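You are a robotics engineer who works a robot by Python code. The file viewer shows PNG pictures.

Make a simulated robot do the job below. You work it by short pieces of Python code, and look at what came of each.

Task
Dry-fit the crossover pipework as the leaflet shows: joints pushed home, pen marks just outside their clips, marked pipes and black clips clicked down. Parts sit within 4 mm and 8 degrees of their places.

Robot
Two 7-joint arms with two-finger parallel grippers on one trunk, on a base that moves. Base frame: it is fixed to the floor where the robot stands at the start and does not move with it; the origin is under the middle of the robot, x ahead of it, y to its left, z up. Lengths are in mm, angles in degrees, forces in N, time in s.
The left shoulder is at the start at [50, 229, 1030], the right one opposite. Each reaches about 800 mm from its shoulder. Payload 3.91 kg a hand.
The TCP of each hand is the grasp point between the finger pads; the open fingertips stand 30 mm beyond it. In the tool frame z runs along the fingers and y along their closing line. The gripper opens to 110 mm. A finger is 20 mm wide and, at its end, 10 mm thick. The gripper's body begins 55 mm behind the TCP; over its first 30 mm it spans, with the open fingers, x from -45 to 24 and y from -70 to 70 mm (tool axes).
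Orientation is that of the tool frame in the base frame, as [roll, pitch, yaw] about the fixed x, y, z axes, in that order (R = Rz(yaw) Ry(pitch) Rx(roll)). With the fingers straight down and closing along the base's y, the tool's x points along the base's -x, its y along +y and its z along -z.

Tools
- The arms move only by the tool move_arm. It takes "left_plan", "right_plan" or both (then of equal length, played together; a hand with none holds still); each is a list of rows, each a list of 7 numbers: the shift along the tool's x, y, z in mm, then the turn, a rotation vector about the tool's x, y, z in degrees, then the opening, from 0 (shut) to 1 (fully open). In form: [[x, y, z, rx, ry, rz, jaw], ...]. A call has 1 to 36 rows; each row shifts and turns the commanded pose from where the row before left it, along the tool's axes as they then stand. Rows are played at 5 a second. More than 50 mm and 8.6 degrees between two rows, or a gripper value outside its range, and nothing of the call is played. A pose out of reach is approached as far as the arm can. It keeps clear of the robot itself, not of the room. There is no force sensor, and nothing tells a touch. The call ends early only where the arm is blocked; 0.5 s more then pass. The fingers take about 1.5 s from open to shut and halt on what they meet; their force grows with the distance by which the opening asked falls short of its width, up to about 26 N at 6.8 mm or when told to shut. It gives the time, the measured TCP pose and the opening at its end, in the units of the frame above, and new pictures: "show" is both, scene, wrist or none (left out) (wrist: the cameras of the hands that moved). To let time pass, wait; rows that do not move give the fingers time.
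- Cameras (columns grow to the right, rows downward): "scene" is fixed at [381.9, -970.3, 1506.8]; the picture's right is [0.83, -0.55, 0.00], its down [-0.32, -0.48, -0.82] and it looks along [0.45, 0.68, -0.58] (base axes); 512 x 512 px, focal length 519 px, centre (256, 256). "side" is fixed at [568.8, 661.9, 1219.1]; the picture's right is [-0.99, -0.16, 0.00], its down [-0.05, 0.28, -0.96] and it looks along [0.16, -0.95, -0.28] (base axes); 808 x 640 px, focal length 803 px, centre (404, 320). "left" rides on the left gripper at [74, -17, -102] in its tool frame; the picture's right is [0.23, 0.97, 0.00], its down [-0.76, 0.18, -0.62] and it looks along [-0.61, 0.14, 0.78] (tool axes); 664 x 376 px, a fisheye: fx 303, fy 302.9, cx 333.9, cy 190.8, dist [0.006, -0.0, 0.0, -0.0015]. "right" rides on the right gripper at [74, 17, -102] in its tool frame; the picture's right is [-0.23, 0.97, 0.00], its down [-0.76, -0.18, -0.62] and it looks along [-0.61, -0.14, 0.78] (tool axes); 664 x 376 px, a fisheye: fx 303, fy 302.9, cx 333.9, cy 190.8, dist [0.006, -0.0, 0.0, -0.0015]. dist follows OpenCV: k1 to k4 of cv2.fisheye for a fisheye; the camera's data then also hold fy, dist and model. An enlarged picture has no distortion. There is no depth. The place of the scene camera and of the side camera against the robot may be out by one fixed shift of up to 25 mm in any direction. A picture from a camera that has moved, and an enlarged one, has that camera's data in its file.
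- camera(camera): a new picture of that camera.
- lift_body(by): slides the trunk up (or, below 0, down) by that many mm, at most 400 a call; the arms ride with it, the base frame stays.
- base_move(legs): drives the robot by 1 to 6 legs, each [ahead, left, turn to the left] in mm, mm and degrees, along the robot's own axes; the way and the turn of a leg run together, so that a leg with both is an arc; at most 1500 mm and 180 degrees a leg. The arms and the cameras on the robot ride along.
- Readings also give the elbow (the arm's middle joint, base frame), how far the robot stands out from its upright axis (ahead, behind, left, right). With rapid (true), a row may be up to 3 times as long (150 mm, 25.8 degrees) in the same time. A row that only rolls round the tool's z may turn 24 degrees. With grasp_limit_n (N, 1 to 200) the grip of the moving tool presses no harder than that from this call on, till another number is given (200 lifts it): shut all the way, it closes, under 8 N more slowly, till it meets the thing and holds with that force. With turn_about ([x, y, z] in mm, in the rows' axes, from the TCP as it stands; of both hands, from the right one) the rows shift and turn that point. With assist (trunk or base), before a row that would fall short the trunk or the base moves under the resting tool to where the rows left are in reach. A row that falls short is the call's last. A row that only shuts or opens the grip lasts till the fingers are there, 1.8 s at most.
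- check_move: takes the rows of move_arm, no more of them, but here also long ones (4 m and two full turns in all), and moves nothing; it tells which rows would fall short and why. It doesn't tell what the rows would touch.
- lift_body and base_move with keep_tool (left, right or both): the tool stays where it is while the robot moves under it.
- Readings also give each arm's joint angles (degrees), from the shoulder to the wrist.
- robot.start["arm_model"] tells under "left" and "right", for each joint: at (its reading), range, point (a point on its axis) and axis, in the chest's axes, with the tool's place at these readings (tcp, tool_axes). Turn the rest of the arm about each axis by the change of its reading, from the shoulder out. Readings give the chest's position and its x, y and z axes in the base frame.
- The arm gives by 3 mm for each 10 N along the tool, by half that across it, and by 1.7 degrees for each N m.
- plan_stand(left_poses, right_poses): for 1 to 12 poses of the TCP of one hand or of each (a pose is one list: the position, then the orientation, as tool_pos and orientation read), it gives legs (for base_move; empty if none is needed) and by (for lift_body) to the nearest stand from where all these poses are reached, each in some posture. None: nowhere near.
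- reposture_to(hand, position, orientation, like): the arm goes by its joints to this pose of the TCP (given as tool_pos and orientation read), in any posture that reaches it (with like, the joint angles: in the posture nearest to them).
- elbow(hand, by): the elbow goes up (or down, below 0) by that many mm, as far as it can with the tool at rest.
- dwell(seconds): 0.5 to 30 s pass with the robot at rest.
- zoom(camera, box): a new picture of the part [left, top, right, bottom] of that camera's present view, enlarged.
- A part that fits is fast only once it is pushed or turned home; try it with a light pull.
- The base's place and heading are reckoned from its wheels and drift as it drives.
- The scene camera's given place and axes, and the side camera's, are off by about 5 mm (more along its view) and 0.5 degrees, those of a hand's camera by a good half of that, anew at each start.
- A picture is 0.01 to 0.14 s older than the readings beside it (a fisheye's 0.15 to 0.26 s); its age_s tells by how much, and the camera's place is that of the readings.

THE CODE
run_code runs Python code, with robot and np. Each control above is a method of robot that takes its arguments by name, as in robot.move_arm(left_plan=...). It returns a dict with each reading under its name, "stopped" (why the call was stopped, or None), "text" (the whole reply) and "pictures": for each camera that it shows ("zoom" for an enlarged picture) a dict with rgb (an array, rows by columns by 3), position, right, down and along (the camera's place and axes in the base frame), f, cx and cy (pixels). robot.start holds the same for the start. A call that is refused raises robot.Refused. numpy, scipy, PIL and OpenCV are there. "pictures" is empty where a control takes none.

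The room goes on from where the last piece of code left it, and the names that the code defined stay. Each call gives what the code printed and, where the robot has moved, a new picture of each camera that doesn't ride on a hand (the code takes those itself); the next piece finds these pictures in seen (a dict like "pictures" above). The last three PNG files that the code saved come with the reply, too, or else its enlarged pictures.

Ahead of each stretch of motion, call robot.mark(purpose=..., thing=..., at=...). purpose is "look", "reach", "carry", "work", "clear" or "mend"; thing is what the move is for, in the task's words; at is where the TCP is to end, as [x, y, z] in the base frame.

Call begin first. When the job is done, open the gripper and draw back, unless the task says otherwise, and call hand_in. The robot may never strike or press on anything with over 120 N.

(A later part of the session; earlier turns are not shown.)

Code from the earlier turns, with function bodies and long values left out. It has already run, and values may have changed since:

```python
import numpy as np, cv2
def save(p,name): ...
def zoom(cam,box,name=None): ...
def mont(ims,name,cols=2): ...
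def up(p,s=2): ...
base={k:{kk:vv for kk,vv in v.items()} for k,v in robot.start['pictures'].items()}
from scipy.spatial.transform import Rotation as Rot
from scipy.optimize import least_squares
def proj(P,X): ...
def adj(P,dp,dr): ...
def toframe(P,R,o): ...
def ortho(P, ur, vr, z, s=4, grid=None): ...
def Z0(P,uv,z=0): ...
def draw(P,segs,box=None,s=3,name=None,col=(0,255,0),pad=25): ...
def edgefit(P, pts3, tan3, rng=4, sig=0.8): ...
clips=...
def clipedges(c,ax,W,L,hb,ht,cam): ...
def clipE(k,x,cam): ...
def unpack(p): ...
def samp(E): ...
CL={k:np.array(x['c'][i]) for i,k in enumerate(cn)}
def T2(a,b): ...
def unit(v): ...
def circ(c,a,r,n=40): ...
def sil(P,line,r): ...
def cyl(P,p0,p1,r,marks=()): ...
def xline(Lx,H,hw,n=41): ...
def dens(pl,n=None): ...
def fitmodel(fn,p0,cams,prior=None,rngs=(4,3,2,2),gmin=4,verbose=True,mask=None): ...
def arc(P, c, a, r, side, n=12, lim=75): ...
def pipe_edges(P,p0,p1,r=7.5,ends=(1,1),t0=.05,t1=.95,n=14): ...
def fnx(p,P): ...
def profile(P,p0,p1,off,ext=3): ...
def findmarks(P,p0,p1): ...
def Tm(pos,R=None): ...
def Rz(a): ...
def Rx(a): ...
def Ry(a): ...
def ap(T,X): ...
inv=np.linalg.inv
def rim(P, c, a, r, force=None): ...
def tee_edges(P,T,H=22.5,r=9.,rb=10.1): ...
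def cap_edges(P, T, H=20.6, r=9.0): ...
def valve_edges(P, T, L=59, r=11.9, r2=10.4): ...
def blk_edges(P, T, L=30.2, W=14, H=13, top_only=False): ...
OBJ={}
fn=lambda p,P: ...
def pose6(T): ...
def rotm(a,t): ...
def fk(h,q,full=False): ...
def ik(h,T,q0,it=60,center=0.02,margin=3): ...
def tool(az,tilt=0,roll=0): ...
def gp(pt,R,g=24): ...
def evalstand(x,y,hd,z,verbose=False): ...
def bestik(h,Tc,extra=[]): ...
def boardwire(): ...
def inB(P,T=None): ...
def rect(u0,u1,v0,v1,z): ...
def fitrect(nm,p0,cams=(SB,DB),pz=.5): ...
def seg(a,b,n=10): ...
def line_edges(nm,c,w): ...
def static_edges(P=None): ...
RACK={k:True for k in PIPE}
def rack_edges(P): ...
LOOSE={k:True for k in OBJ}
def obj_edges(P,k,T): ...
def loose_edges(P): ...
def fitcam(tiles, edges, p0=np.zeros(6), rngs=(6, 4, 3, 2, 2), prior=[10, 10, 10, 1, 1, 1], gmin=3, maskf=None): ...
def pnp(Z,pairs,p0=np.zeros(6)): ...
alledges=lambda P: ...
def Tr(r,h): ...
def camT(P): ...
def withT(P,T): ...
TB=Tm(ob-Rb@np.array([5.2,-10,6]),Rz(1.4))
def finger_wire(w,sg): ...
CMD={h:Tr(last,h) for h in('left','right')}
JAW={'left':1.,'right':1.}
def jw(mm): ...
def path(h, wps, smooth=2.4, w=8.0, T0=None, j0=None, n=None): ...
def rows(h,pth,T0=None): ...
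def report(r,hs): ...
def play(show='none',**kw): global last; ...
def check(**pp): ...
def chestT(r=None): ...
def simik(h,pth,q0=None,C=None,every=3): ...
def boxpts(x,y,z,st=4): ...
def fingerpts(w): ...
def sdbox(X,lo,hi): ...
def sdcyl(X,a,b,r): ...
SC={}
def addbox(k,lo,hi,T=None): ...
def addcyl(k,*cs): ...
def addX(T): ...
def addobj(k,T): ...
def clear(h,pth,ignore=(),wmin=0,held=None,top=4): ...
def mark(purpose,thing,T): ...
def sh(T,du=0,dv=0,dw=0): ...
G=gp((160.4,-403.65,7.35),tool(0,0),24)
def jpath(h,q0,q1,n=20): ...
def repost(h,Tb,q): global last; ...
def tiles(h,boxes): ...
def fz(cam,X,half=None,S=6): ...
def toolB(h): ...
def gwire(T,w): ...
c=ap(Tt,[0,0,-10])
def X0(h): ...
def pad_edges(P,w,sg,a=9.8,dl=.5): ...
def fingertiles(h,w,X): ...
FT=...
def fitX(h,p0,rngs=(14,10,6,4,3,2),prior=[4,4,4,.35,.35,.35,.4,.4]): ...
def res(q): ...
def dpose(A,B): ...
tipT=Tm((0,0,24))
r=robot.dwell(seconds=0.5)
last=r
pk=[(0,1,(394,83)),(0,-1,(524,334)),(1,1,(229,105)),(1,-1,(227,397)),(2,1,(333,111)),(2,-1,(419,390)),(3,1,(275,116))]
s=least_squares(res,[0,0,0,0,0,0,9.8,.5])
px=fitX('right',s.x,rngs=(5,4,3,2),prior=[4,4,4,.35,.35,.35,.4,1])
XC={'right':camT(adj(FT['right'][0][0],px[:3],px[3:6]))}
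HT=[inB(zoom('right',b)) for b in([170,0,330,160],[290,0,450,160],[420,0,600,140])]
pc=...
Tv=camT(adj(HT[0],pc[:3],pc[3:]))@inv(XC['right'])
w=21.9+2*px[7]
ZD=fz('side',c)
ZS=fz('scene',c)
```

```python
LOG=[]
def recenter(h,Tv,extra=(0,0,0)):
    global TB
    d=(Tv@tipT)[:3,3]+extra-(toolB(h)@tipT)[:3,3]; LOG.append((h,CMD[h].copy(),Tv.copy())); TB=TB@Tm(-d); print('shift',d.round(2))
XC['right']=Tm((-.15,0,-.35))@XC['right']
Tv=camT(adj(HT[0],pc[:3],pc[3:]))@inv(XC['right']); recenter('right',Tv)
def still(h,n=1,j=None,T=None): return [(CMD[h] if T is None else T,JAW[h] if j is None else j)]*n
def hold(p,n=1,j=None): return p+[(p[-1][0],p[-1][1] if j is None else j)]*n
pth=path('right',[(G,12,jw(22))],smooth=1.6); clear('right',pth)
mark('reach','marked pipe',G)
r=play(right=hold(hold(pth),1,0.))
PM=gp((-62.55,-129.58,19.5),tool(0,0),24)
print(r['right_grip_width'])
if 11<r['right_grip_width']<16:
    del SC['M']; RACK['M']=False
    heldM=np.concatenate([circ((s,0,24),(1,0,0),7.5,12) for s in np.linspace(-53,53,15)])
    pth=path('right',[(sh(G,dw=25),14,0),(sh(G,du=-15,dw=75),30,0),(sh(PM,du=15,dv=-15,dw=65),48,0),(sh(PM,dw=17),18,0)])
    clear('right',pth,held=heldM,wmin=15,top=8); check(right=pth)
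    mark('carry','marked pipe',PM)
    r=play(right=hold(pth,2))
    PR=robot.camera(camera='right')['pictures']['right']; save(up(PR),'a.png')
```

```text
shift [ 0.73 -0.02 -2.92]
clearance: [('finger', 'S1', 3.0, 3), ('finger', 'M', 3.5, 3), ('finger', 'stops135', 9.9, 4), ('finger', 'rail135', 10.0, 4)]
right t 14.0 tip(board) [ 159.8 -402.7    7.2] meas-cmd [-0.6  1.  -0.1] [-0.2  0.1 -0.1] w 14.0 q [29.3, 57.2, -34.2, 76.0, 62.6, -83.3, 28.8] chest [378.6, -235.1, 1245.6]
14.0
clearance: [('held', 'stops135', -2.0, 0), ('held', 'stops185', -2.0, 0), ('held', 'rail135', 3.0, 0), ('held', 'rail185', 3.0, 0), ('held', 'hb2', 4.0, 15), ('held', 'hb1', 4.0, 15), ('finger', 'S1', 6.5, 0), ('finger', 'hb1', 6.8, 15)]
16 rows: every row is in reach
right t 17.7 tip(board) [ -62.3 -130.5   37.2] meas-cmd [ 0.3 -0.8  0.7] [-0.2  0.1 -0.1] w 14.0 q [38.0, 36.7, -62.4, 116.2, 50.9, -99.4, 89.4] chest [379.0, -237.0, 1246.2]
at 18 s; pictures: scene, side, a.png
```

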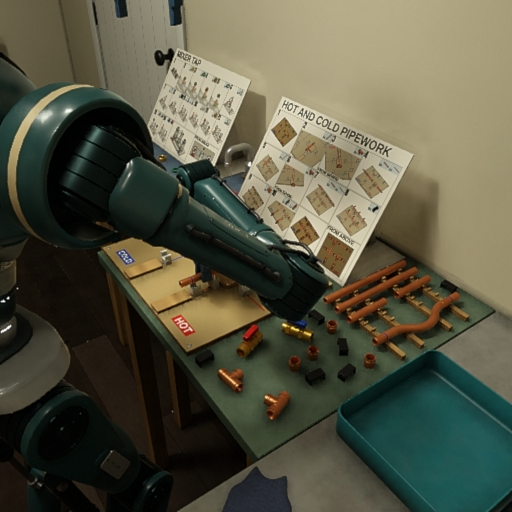

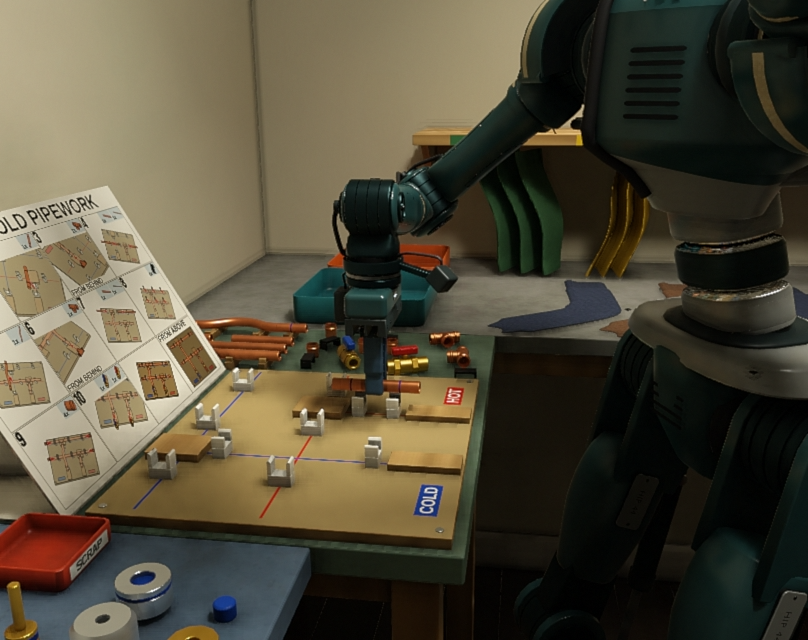

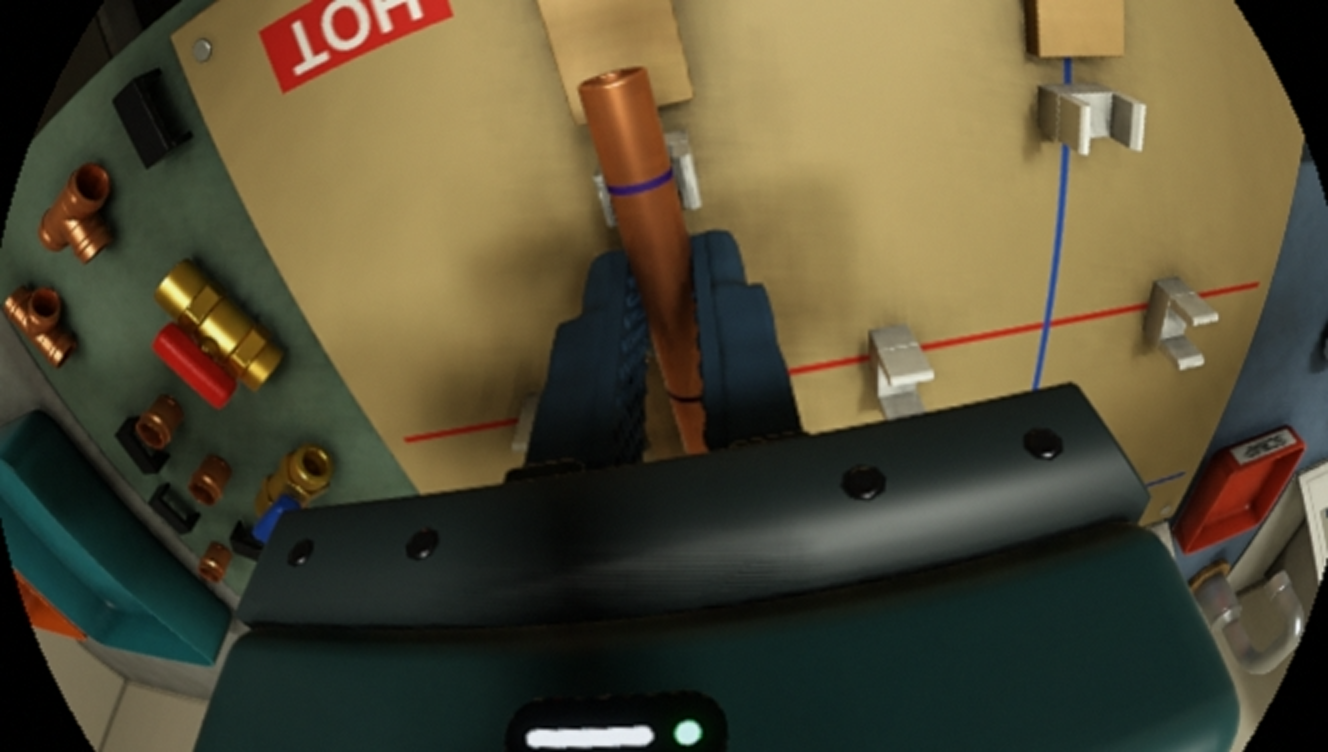

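```python
def grip_sd(h,w):
    s=1 if h=='right' else -1
    B=[((-24,-66,-78),(24,66,-54)),((-27,-66,-110),(27,66,-78)),((-45,-25,-97),(-24,25,-56)),((-38,-38,-230),(38,38,-110))]
    for g in(1,-1):
        for lo,hi in(((-10.3,w/2,4),(10.3,w/2+11,30.6)),((-11,w/2,-43),(11,w/2+16,5)),((-15,w/2,-55),(15,w/2+18,-43))):
            a,b=sorted((g*lo[1],g*hi[1])); B.append(((lo[0],a,lo[2]),(hi[0],b,hi[2])))
    return lambda X: np.min([sdbox(X,lo,hi) for lo,hi in B],0)
def visible(P,X,tools=(),skip=(),extra=(),mg=.8):
    d=P['position']-X; L=np.linalg.norm(d,axis=1); d=d/L[:,None]
    ts=np.r_[np.arange(3,40,2.5),np.arange(40,300,6)]
    Q=X[:,None]+d[:,None]*ts[None,:,None]; inr=ts[None]<L[:,None]-8; Qf=Q.reshape(-1,3); bad=np.zeros(len(Qf),bool)
    for h,T,w in tools: bad|=grip_sd(h,w)(ap(inv(T),Qf))<mg
    for f in extra: bad|=f(Qf)<mg
    low=Qf[:,2]<62; Ql=Qf[low]; bl=np.zeros(len(Ql),bool)
    for k,f in SC.items():
        if k in skip or k in('table','board','wall') or k.startswith('stops'): continue
        bl|=f(Ql)<-1.0
    bad[low]|=bl
    return ~(bad.reshape(Q.shape[:2])&inr).any(1)
def clip_edges(P):
    E=[]
    for k,c in CL.items():
        if k in COVERED: continue
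        ax=clips[k][2]; ht=27.7 if ax=='v' else 24.96; T=Tm((c[0],c[1],0),Rz(0 if ax=='v' else 90)); loc=(P['position']-T[:3,3])@T[:3,:3]; sx,sy=np.sign(loc[:2]); a,b=11.95,6.92
        if abs(loc[0])>20 and abs(loc[1])>15: E+=[ap(T,seg((sx*a,-sy*b,1),(sx*a,-sy*b,ht-2),6)),ap(T,seg((-sx*a,sy*b,1),(-sx*a,sy*b,ht-2),6))]
    return E
COVERED=set()
BOARD=[seg((-178.2,-264.9,-.3),(-178.2,135.8,-.3),30)]
def world_edges(P): return static_edges()+rack_edges(P)+loose_edges(P)+clip_edges(P)
HB={'right':[[60,20,260,220],[235,0,425,190],[410,0,620,210]],'left':[[45,0,255,210],[240,0,430,190],[405,20,605,220]]}
def locate(h,extra=(),boxes=None,rngs=(14,9,5,3,2,2),show=None,w=None):
    Tc=toolB(h); w=last[h+'_grip_width'] if w is None else w
    tl=[withT(zoom(h,b),Tc@XC[h]) for b in (boxes or HB[h])]
    cache={}
    def mk(P,X):
        key=len(X)
        if key not in cache: cache[key]=visible(P,X,[(h,Tc,w)],extra=extra,mg=2)
        return cache[key]
    p=fitcam(tl,world_edges,rngs=rngs,maskf=mk,prior=[4,4,4,.5,.5,.5])
    tl=[adj(Z,p[:3],p[3:]) for Z in tl]; Tv=camT(tl[0])@inv(XC[h])
    print('visual - commanded',dpose(Tv@tipT,Tc@tipT))
    if show: mont([draw(Z,[e for e in world_edges(Z) if ((e-Z['position'])@Z['along']>20).all()],[0,0,664,664],1) for Z in tl],show,3)
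    return Tv,tl
def hz(h,Tv,X,half=30):
    Pc=withT(base[h],Tv@XC[h]); c=proj(Pc,np.array(X,float)); a=max(half*303/np.linalg.norm(Pc['position']-X),25); 
    return withT(zoom(h,[max(0,c[0]-a),max(0,c[1]-a),min(664,c[0]+a),min(376,max(c[1]+a,10))]),Tv@XC[h])
def pose_of(T0,p): return Tm(T0[:3,3]+p[:3],Rot.from_rotvec(np.radians(p[3:6])).as_matrix()@T0[:3,:3])
def fitpart(edges,T0,cams,tools=(),prior=[3,3,3,3,3,3],rngs=(10,6,4,3,2),skip=(),show=None,extra=(),s=1.5):
    fn=lambda p,P: edges(P,pose_of(T0,p)); cache={}
    def mk(P,X):
        if id(P) not in cache: cache[id(P)]=visible(P,X,tools,skip=skip,extra=extra)
        return cache[id(P)]
    p=fitmodel(fn,np.zeros(6),cams,prior=prior,rngs=rngs,mask=mk,gmin=3); T=pose_of(T0,p)
    if show:
        ims=[draw(P,edges(P,T),s=1,pad=40) for P in cams]; ims=[draw(P,edges(P,T),s=min(4,800/max(i.shape[:2])),pad=40) for P,i in zip(cams,ims)]; mont(ims,show,2 if len(ims)>1 else 1)
    return T
def pipeE(L,marks=()):
    def f(P,T):
        E=pipe_edges(P,ap(T,(-L/2,0,0)),ap(T,(L/2,0,0)),t0=2/L,t1=1-2/L,n=30)
        for m in marks:
            for dm in(-1,1): E.append(arc(P,ap(T,(m+dm,0,0)),T[:3,0],7.55,1,n=6,lim=50))
        return E
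    return f
Tp0=Tm((-62.55,-129.58,36.5))
Tv,tl=locate('right',extra=[lambda X:sdcyl(X,(-116,-129.6,36.5),(-9,-129.6,36.5),8.5)],show='a.png')
Tp0=Tv@inv(PM)@Tm((-62.55,-129.58,19.5))
cams=[hz('right',Tv,ap(Tp0,(-25,0,0)),40),fz('side',Tp0[:3,3]),fz('scene',Tp0[:3,3])]
Tp=fitpart(pipeE(106,(-29.55,29.55)),Tp0,cams,[('right',Tv,14)],show='b.png',prior=[3,3,3,.01,3,3])
print(pose6(Tp))
```

```text
cam fit [-0.76  1.56  0.44 -0.33 -0.03 -0.24] med 0.25 n 500 sd [0.07 0.05 0.03 0.01 0.02 0.  ]
visual - commanded (array([-0.77,  0.52,  0.56]), array([-0.33, -0.03, -0.24]))
fit [ 0.86 -0.14 -0.05 -0.   -0.02  0.25] med 0.25 n [50, 94, 61]
[np.float64(-62.5), np.float64(-129.2), np.float64(37.0), np.float64(-0.3), np.float64(-0.0), np.float64(0.0)]
at 18 s; pictures: a.png, b.png
```

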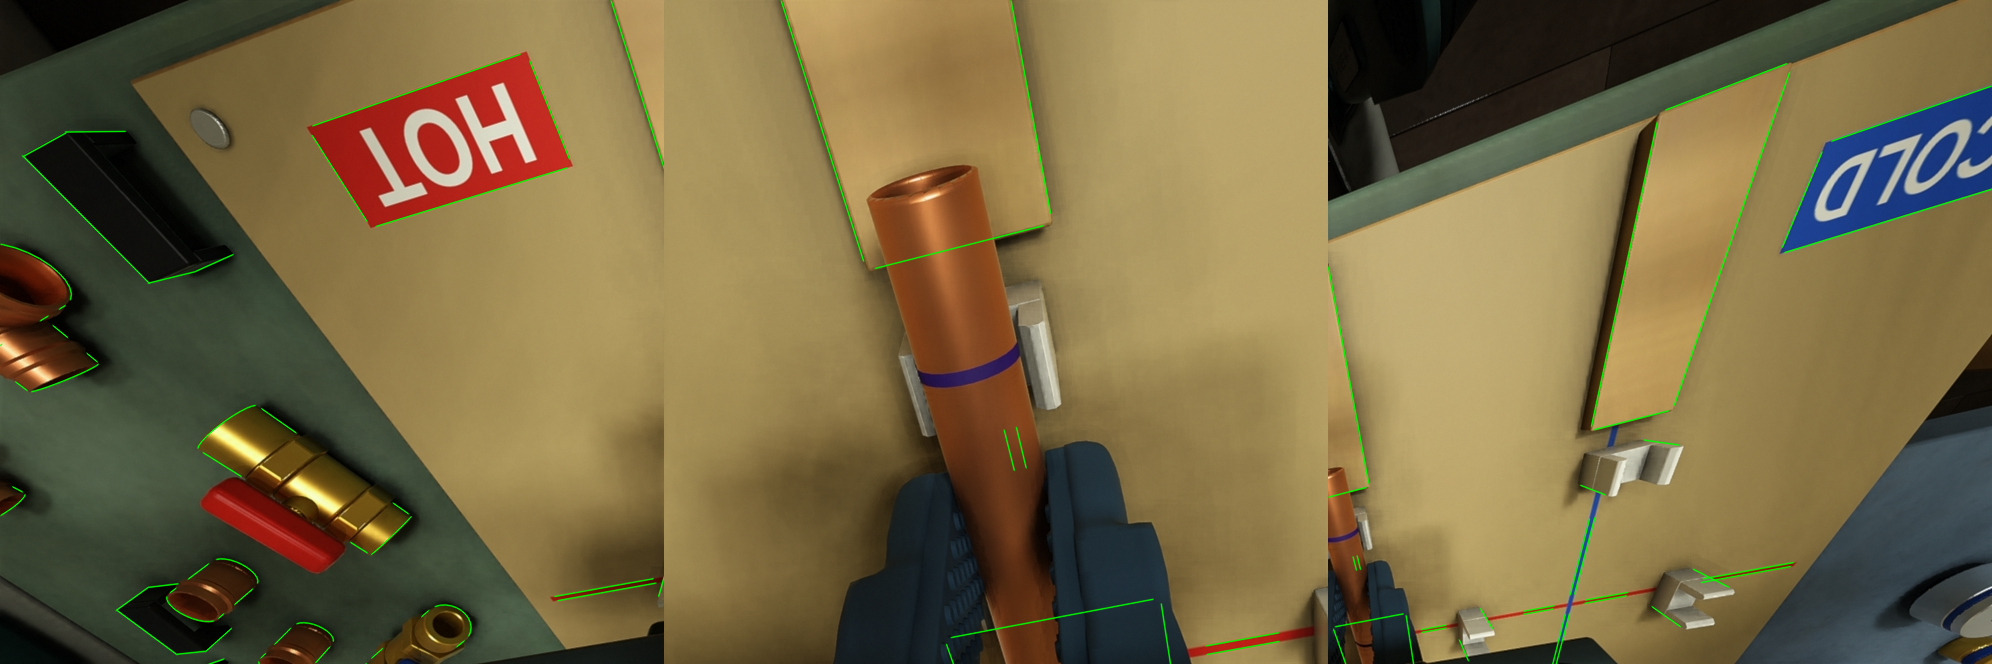

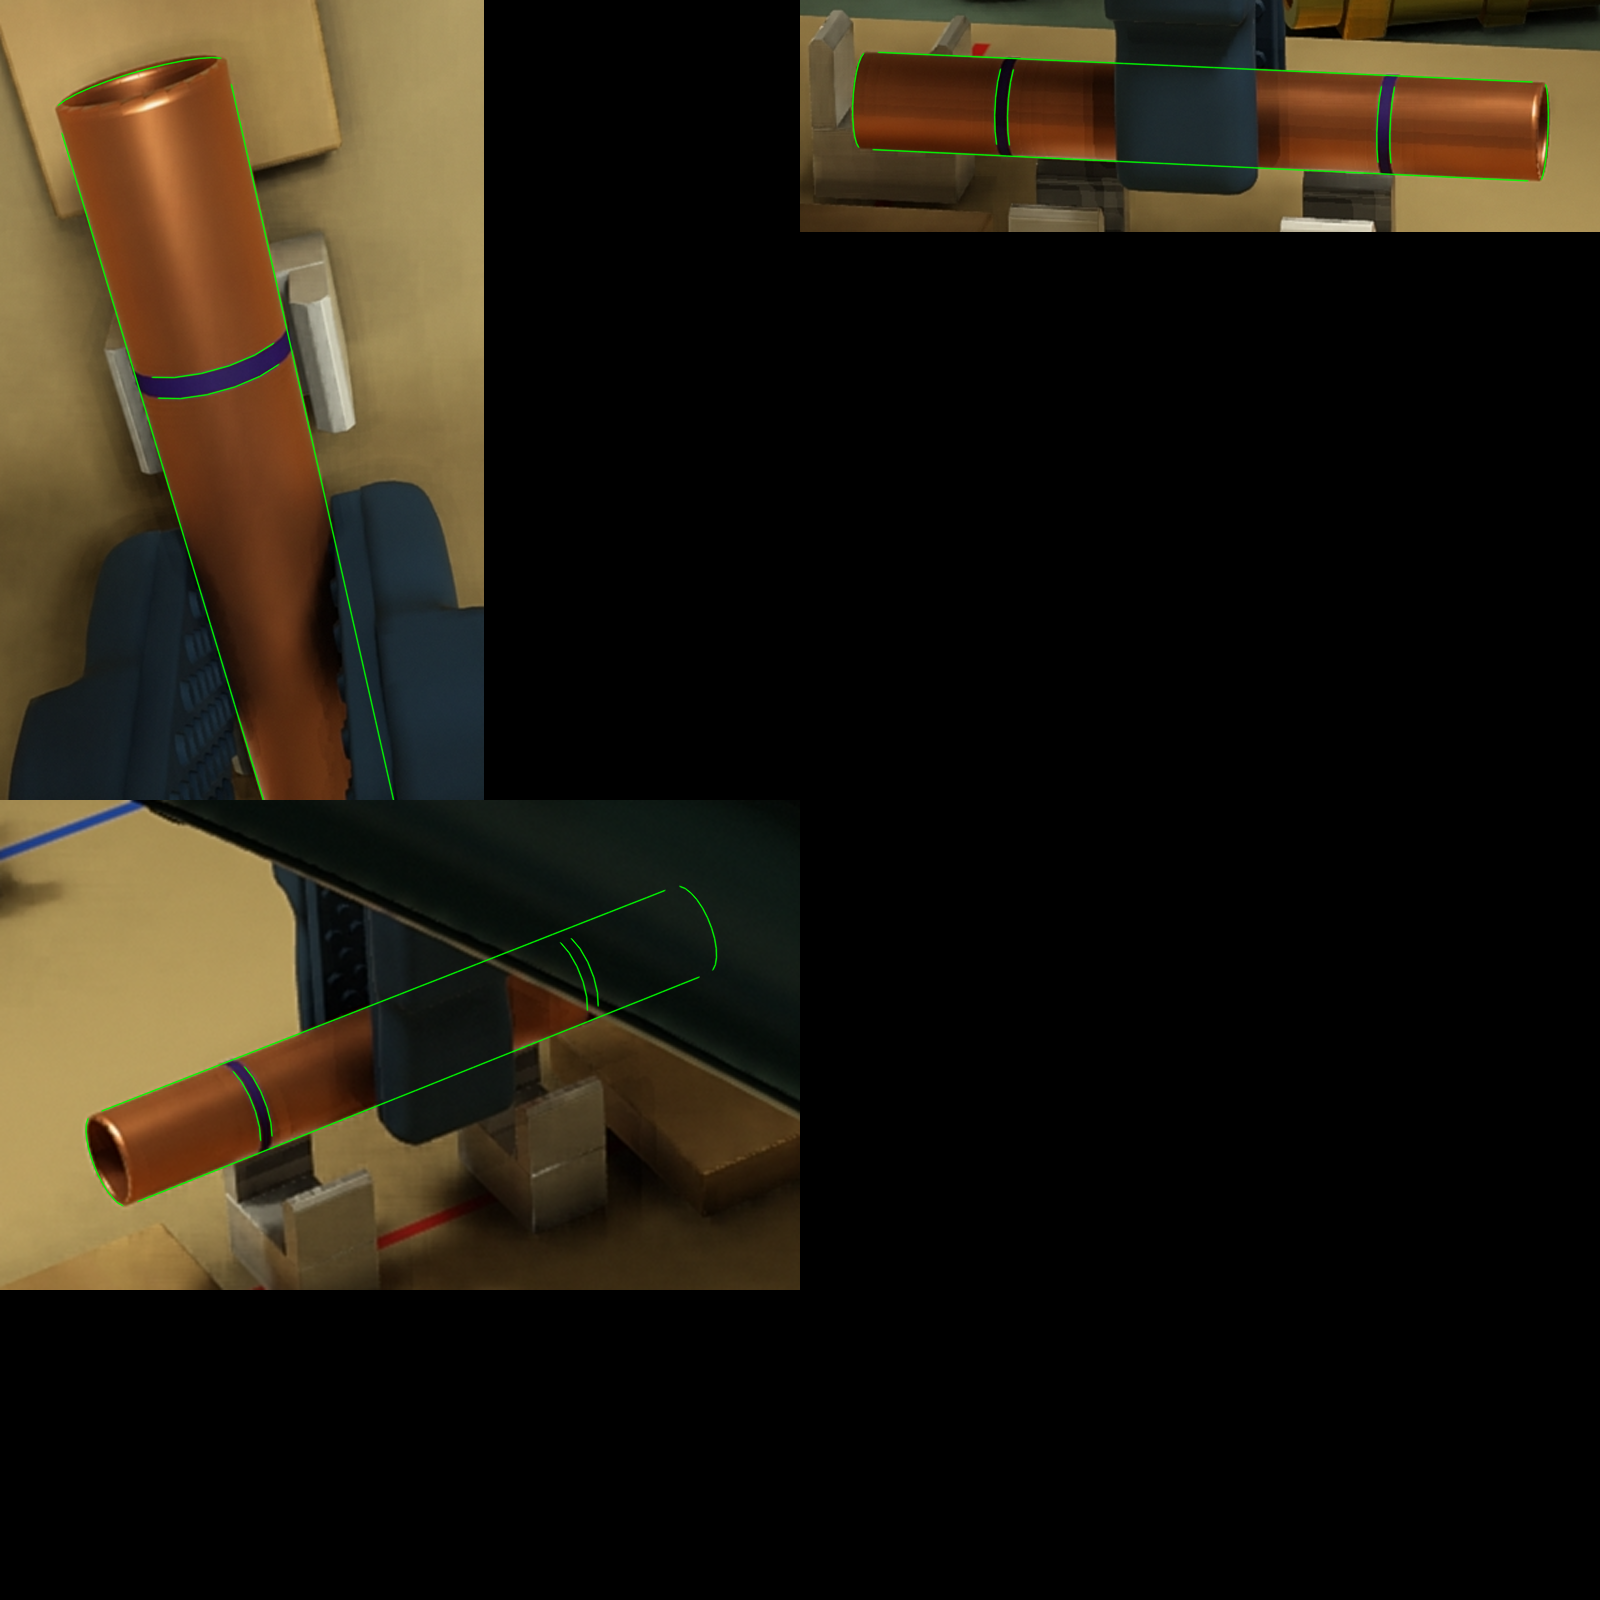

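```python
Rfix=toolB('right')[:3,:3].T@Tv[:3,:3]
XC['right']=tipT@Tm((0,0,0),Rfix)@inv(tipT)@XC['right']
Tv=camT(tl[0])@inv(XC['right']); recenter('right',Tv)
H0=inv(toolB('right'))@Tp          # pipe in the tool
goal=Tm((-62.55,-129.58,19.5),Tp[:3,:3]); Gd=goal@inv(H0)
mark('work','marked pipe',Gd)
pth=path('right',[(sh(Gd,dw=9),6,0),(sh(Gd,dw=-5),3,0)],smooth=1.5)
r=play(right=hold(pth,1))
def look_pipe(h,L,marks,Tp0,show='a.png',hand=True):
    Tt=inv(TB)@Tr(last,h)
    cams=[fz('side',Tp0[:3,3]),fz('scene',Tp0[:3,3])]
    T=fitpart(pipeE(L,marks),Tp0,cams,[(h,Tt,last[h+'_grip_width'])],show=show,prior=[3,.3,3,.01,3,.3]); print(np.array(pose6(T))); return T
Tp=look_pipe('right',106,(-29.55,29.55),goal)
```

```text
shift [-0.77  0.52  0.56]
right t 19.6 tip(board) [ -64.2 -128.8   20.4] meas-cmd [-0.8  0.7  5.8] [-0.1 -0.  -0.1] w 14.0 q [36.6, 36.5, -63.3, 114.2, 49.0, -97.0, 88.4] chest [378.1, -236.2, 1247.1]
fit [-0.05 -0.02  0.29 -0.   -0.12  0.07] med 0.23 n [86, 61]
[ -62.6 -129.6   19.8   -0.3   -0.2    0.1]
at 20 s; pictures: scene, side, a.png
```

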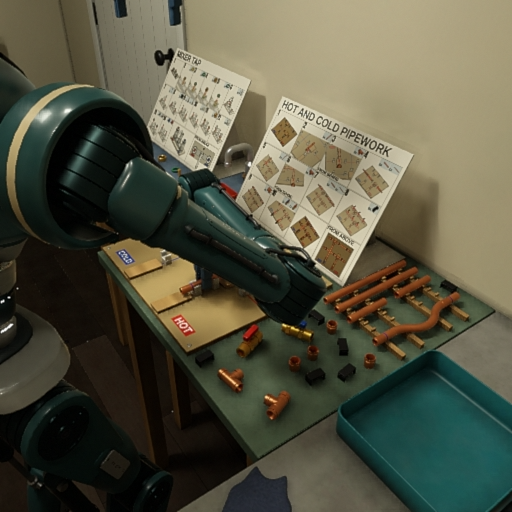

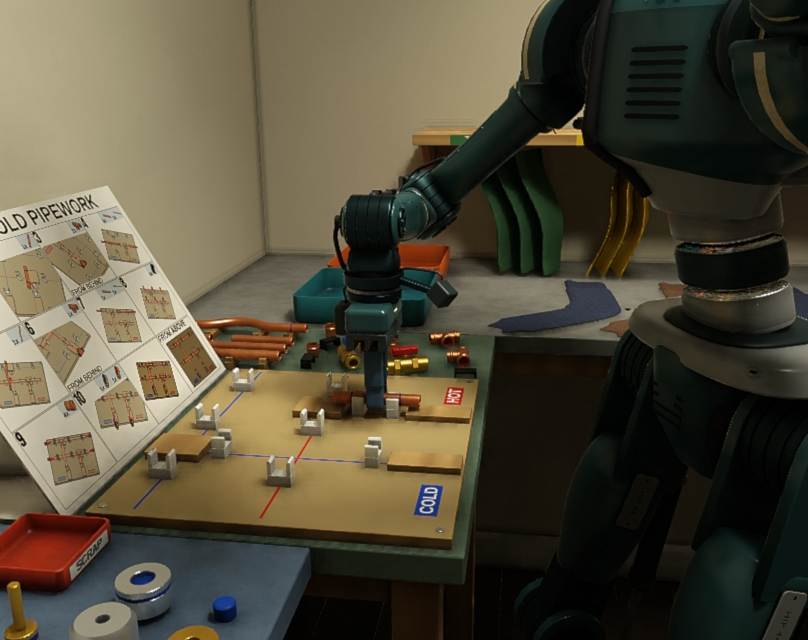

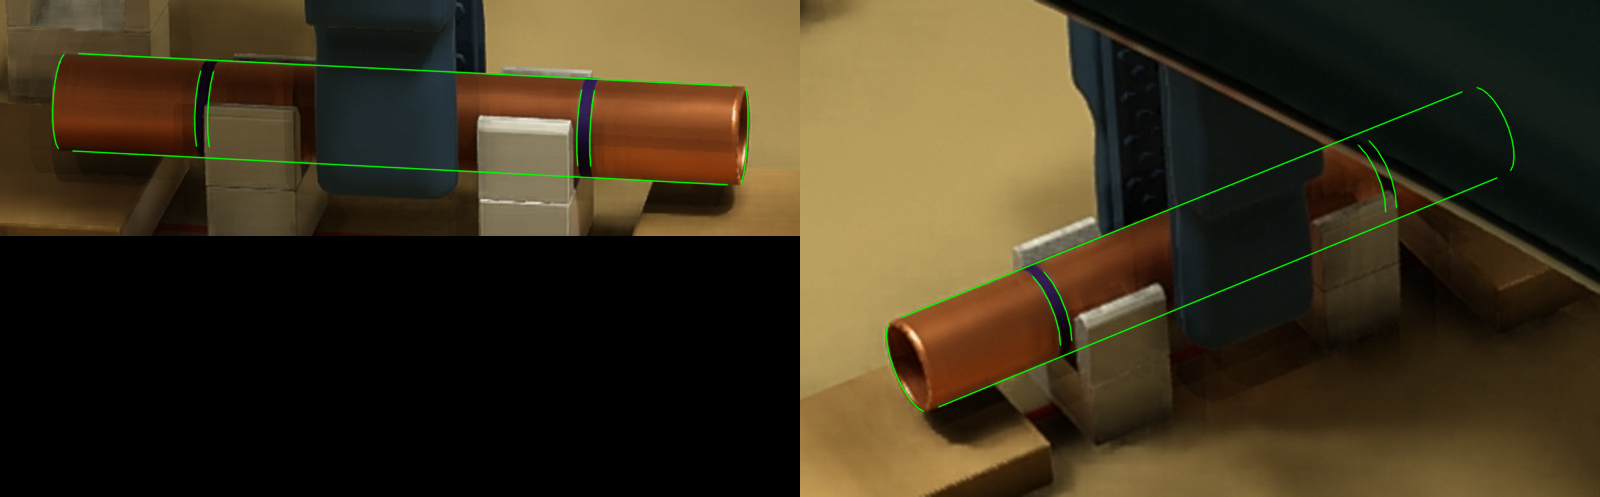

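```python
r=play(right=hold(path('right',[(sh(Gd,dw=2.3),3,0)],smooth=1),1))
Tp=look_pipe('right',106,(-29.55,29.55),goal)
```

```text
right t 20.7 tip(board) [ -64.2 -128.9   20.4] meas-cmd [-0.7  0.7 -1.5] [-0.2  0.1 -0.1] w 14.0 q [36.5, 36.6, -63.2, 114.4, 49.0, -97.1, 88.5] chest [379.7, -235.5, 1245.1]
fit [-0.03 -0.07  0.28  0.    0.   -0.01] med 0.25 n [86, 61]
[ -62.6 -129.6   19.8   -0.3   -0.    -0. ]
at 21 s; pictures: scene, side, a.png
```

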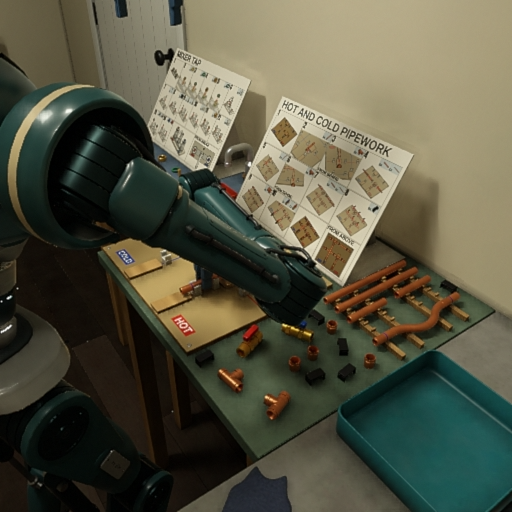

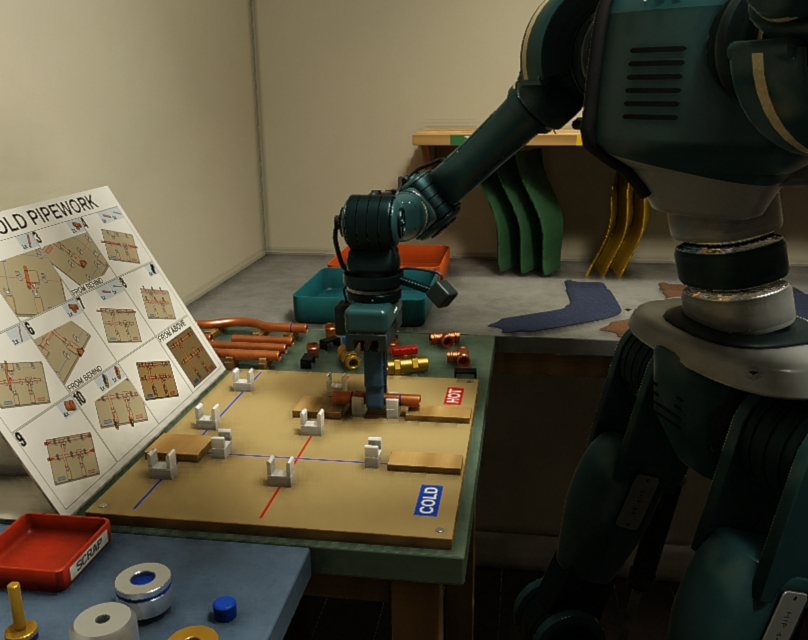

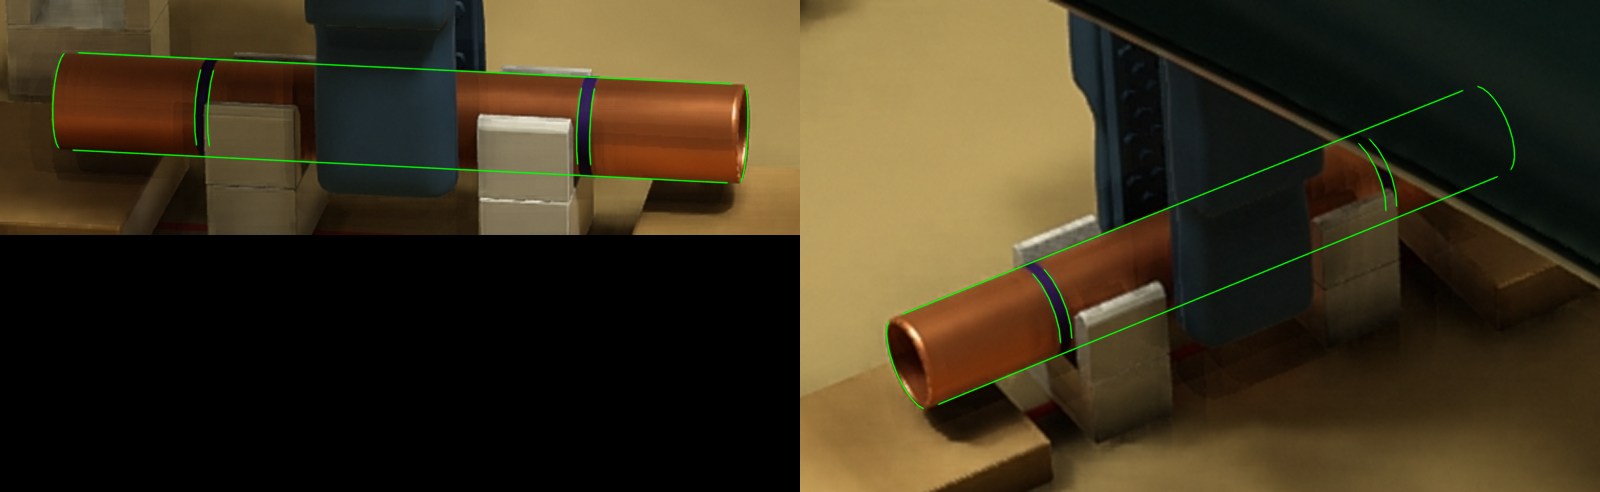

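```python
addcyl('M',((-115.6,-129.6,19.8),(-9.6,-129.6,19.8),7.5))
PLACED={'M':(pipeE(106,(-29.55,29.55)),Tm((-62.58,-129.6,19.78)))}
def world_edges(P): return static_edges()+rack_edges(P)+loose_edges(P)+clip_edges(P)+[e for f,T in PLACED.values() for e in f(P,T)]
def yaw(T): return np.degrees(np.arctan2(T[1,0],T[0,0]))
Tee=OBJ['tee1']; Gt=gp(Tee[:3,3],tool(yaw(Tee),-10),24.3)
cur=sh(Gd,dw=.3)
p0=[(TB@cur,0.),(TB@cur,jw(24))]
pth=path('right',[(sh(cur,dw=45),20,jw(30)),(sh(Gt,dv=25,dw=70),45,jw(54)),(sh(Gt,dw=30),20,jw(54)),(Gt,11,jw(54))],T0=p0[-1][0],j0=p0[-1][1])
clear('right',p0[1:]+pth,top=6); check(right=p0+pth); q=simik('right',pth)
PT=Tm((0.15,-129.6,19.78),Rz(180)); Ht=inv(Gt)@Tee; Gp=PT@inv(Ht)
pth2=path('right',[(sh(Gt,dw=40),20,0),(Tm(sh(Gp,du=-20,dv=-110,dw=70)[:3,3],Rz(-86)@Gp[:3,:3]),45,0),(sh(Gp,du=20,dw=45),45,0),(sh(Gp,du=19,dw=2),12,0)],T0=TB@Gt,j0=0)
q=simik('right',pth2,q0=q); print(len(pth2))
```

```text
clearance: [('finger', 'table', 2.5, 15), ('finger', 'hb1', 3.2, 0), ('finger', 'tee1', 4.0, 14), ('finger', 'M', 4.4, 0), ('finger', 'hb2', 4.9, 0), ('finger', 'board', 13.8, 0)]
17 rows: every row is in reach
2 [ 41  39 -64 119  54 -99  92] e0
5 [ 36  60 -63 134  62 -92  87] e0
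8 [ 24  86 -63 141  66 -73  73] e2
11 [ 18  87 -66 136  60 -65  70] e0
14 [ 16  84 -66 133  58 -64  70] e0
2 [ 18  88 -63 137  62 -67  68] e0
5 [ 24  79 -58 136  66 -81  50] e0
8 [ 33  69 -59 132  66 -93  29] e0
11 [  43   61  -64  127   65 -100    8] e0
14 [  52   56  -70  123   64 -101  -14] e0
17 [ 58  51 -77 120  61 -97 -34] e0
20 [ 62  47 -82 117  59 -92 -55] e0
23 [ 65  44 -86 113  58 -87 -77] e0
26 [ 64  42 -89 110  56 -82 -86] e0
29 [ 62  41 -90 107  54 -80 -86] e0
30
at 21 s; pictures: scene, side
```

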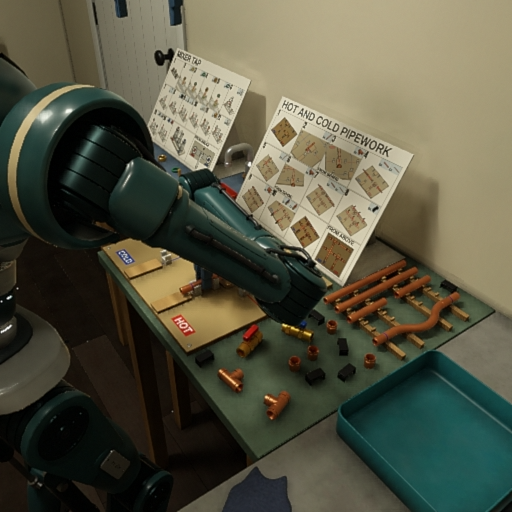

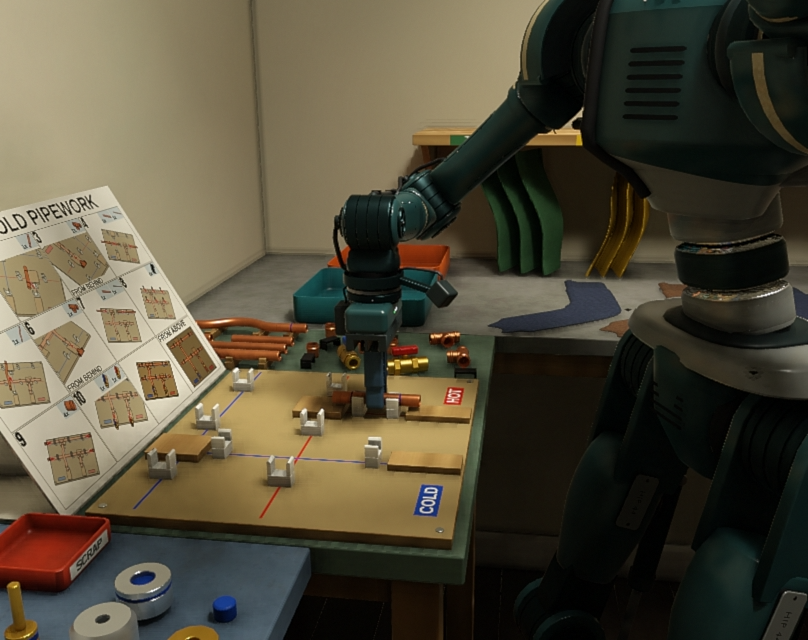

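```python
mark('clear','marked pipe',cur); play(right=p0)
mark('reach','tee',Gt); r=play(right=hold(hold(pth),1,0.))
if 42<r['right_grip_width']<47:
    del SC['tee1']; LOOSE['tee1']=False
    def teepts(T): return ap(T,np.concatenate([circ((0,s,0),(0,1,0),9.8,12) for s in(-23,-15,0,15,23)]+[circ((s,0,0),(1,0,0),9.8,12) for s in(15,23)]))
    clear('right',pth2,held=teepts(Ht),wmin=46,top=6)
    mark('carry','tee',Gp); r=play(right=hold(pth2,2))
    Tv,tl=locate('right',extra=[lambda X:np.linalg.norm(X-(toolB('right')@Ht)[:3,3],axis=1)-27])
    recenter('right',Tv)
    T0=Tv@Ht; teeE=lambda P,T:tee_edges(P,T,22.95,9.13)
    def teeE(P,T):
        E=tee_edges(P,T,22.95,9.13); c=T[:3,3]
        E+=sil(P,[ap(T,(0,s,0)) for s in(-8,-4,0,4,8)],9.13)
        for d in((1,0,0),(0,1,0),(0,-1,0)):
            a=T[:3,:3]@np.array(d,float); E+=sil(P,[c+a*s for s in(16.3,16.8,17.3)],10.0)
        return E
    cams=[hz('right',Tv,T0[:3,3],35),fz('side',T0[:3,3]),fz('scene',T0[:3,3])]
    Tt=fitpart(teeE,T0,cams,[('right',Tv,45)],show='a.png'); print(np.array(pose6(Tt)))
```

```text
right t 21.4 tip(board) [ -64.  -128.7   20.7] meas-cmd [-0.5  0.8  0.8] [-0.1  0.1 -0.1] w 23.6 q [36.5, 36.6, -63.2, 114.4, 49.0, -97.1, 88.4] chest [379.4, -235.6, 1245.3]
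right t 25.7 tip(board) [-149.8 -361.5   -2.2] meas-cmd [-1.   0.5 -0.2] [ 0.08  0.11 -0.07] w 45.7 q [9.8, 83.5, -59.3, 132.7, 58.2, -64.6, 68.7] chest [379.4, -235.6, 1245.3]
clearance: [('held', 'bH', 2.5, 29), ('held', 'table', 4.6, 0), ('finger', 'bH', 5.0, 29), ('held', 'M', 5.8, 29), ('finger', 'table', 7.0, 0), ('held', 'board', 12.0, 29)]
right t 32.3 tip(board) [  19.4 -128.6   22.3] meas-cmd [0.3 1.  0.2] [ 0.1  -0.1   0.12] w 45.7 q [52.9, 40.5, -78.3, 107.2, 49.6, -85.4, -91.2] chest [377.9, -235.5, 1243.9]
cam fit [ 1.24  0.64  0.19 -0.17  0.12  0.38] med 0.25 n 439 sd [0.07 0.06 0.03 0.01 0.02 0.  ]
visual - commanded (array([ 0.84, -0.1 ,  0.24]), array([-0.17,  0.12,  0.38]))
shift [ 0.84 -0.1   0.24]
fit [-0.39  0.1  -0.23  0.39  0.42 -0.25] med 0.28 n [69, 46, 61]
[  19.6 -129.6   21.8   -0.2   -0.5 -179.9]
at 32 s; pictures: scene, side, a.png
```

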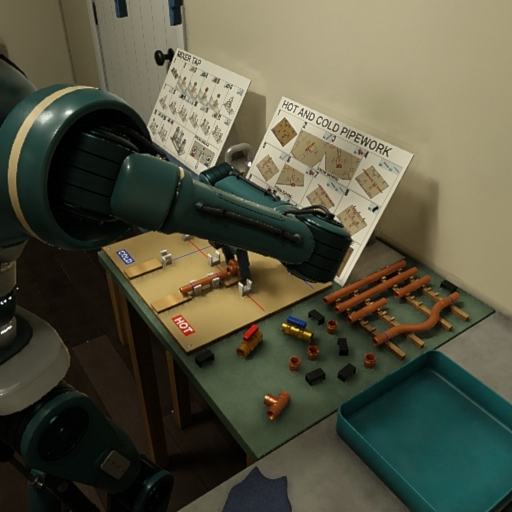

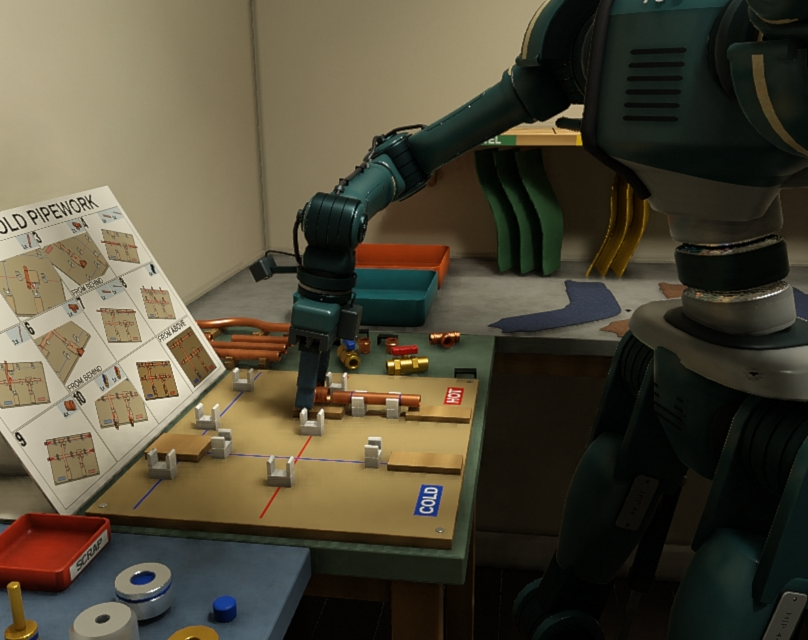

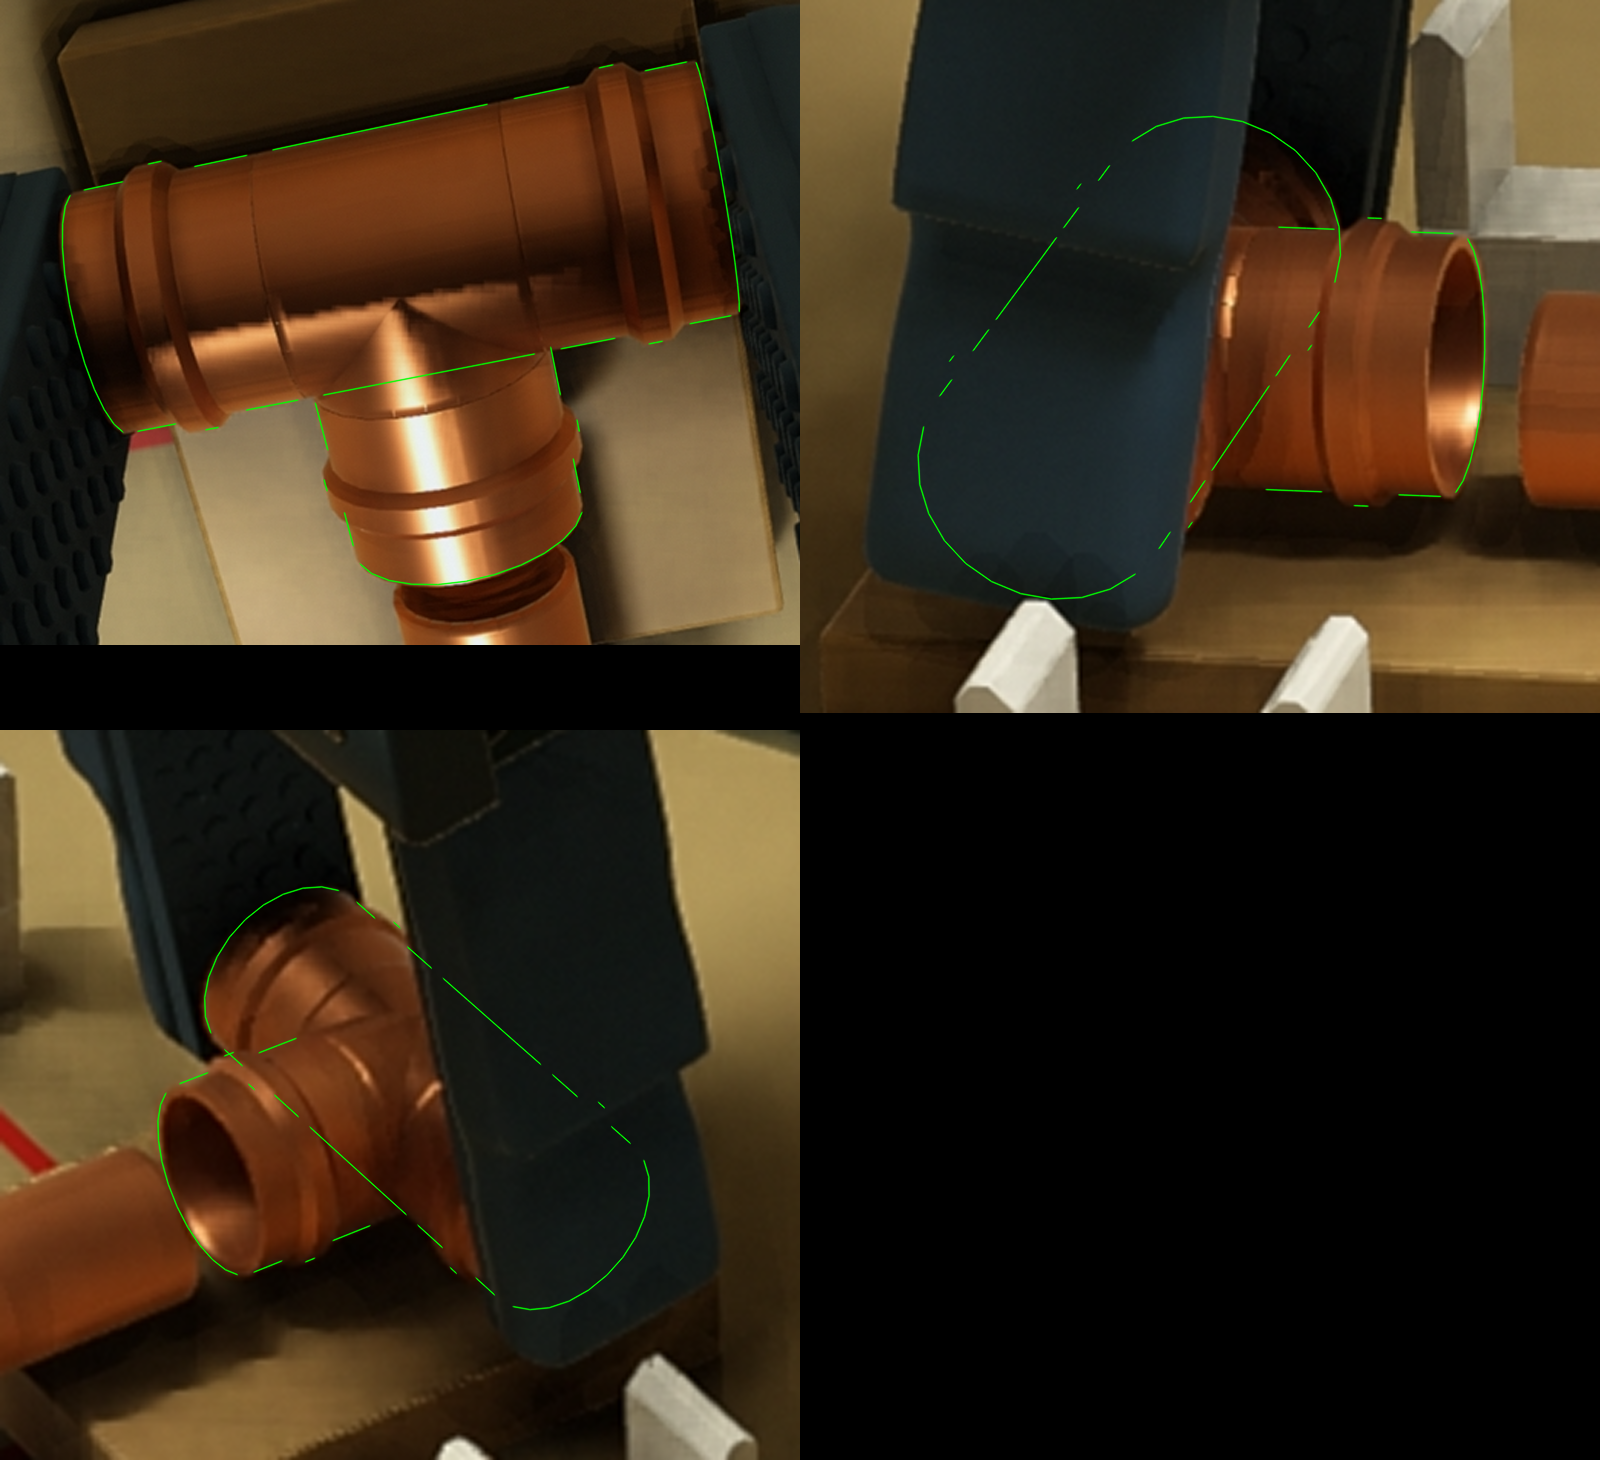

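```python
Ht=inv(toolB('right'))@Tt; Gp=PT@inv(Ht)
mark('work','tee',Gp)
pth=path('right',[(sh(Gp,du=17),2.5,0),(sh(Gp,du=11),3,0),(sh(Gp,du=-2.8),3.5,0)],smooth=1.2)
r=play(right=hold(pth,2))
def look_part(h,edges,T0,size=35,show='a.png',prior=[3,3,3,3,3,3],rad=27,skip=(),fixed=('side','scene'),rngs=(10,6,4,3,2),big=False):
    Tv,tl=locate(h,extra=[lambda X:np.linalg.norm(X-T0[:3,3],axis=1)-rad],rngs=(30,20,12,7,4,3,2) if big else (14,9,5,3,2,2))
    cams=[hz(h,Tv,T0[:3,3],size)]+[fz(c,T0[:3,3]) for c in fixed]
    T=fitpart(edges,T0,cams,[(h,Tv,last[h+'_grip_width'])],show=show,prior=prior,skip=skip,rngs=rngs); print('part',np.array(pose6(T))); return Tv,T
Tv,Tt=look_part('right',teeE,PT,big=True,skip=('M',))
```

```text
right t 34.6 tip(board) [  -1.1 -130.4   21.7] meas-cmd [ 1.1 -0.7  1.3] [-0.07 -0.26 -0.22] w 45.7 q [51.6, 40.3, -79.2, 110.7, 47.1, -87.1, -87.1] chest [378.3, -235.5, 1243.9]
cam fit [ 2.03  0.3   0.26 -0.22 -0.1  -0.05] med 0.24 n 447 sd [0.06 0.04 0.02 0.01 0.02 0.  ]
visual - commanded (array([ 2.3 , -0.21,  0.12]), array([-0.22, -0.1 , -0.05]))
fit [-0.57 -0.23  0.08  0.04 -0.39 -0.45] med 0.26 n [70, 40, 56]
part [  -0.4 -129.8   19.9   -0.     0.4  179.6]
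at 35 s; pictures: scene, side, a.png
```

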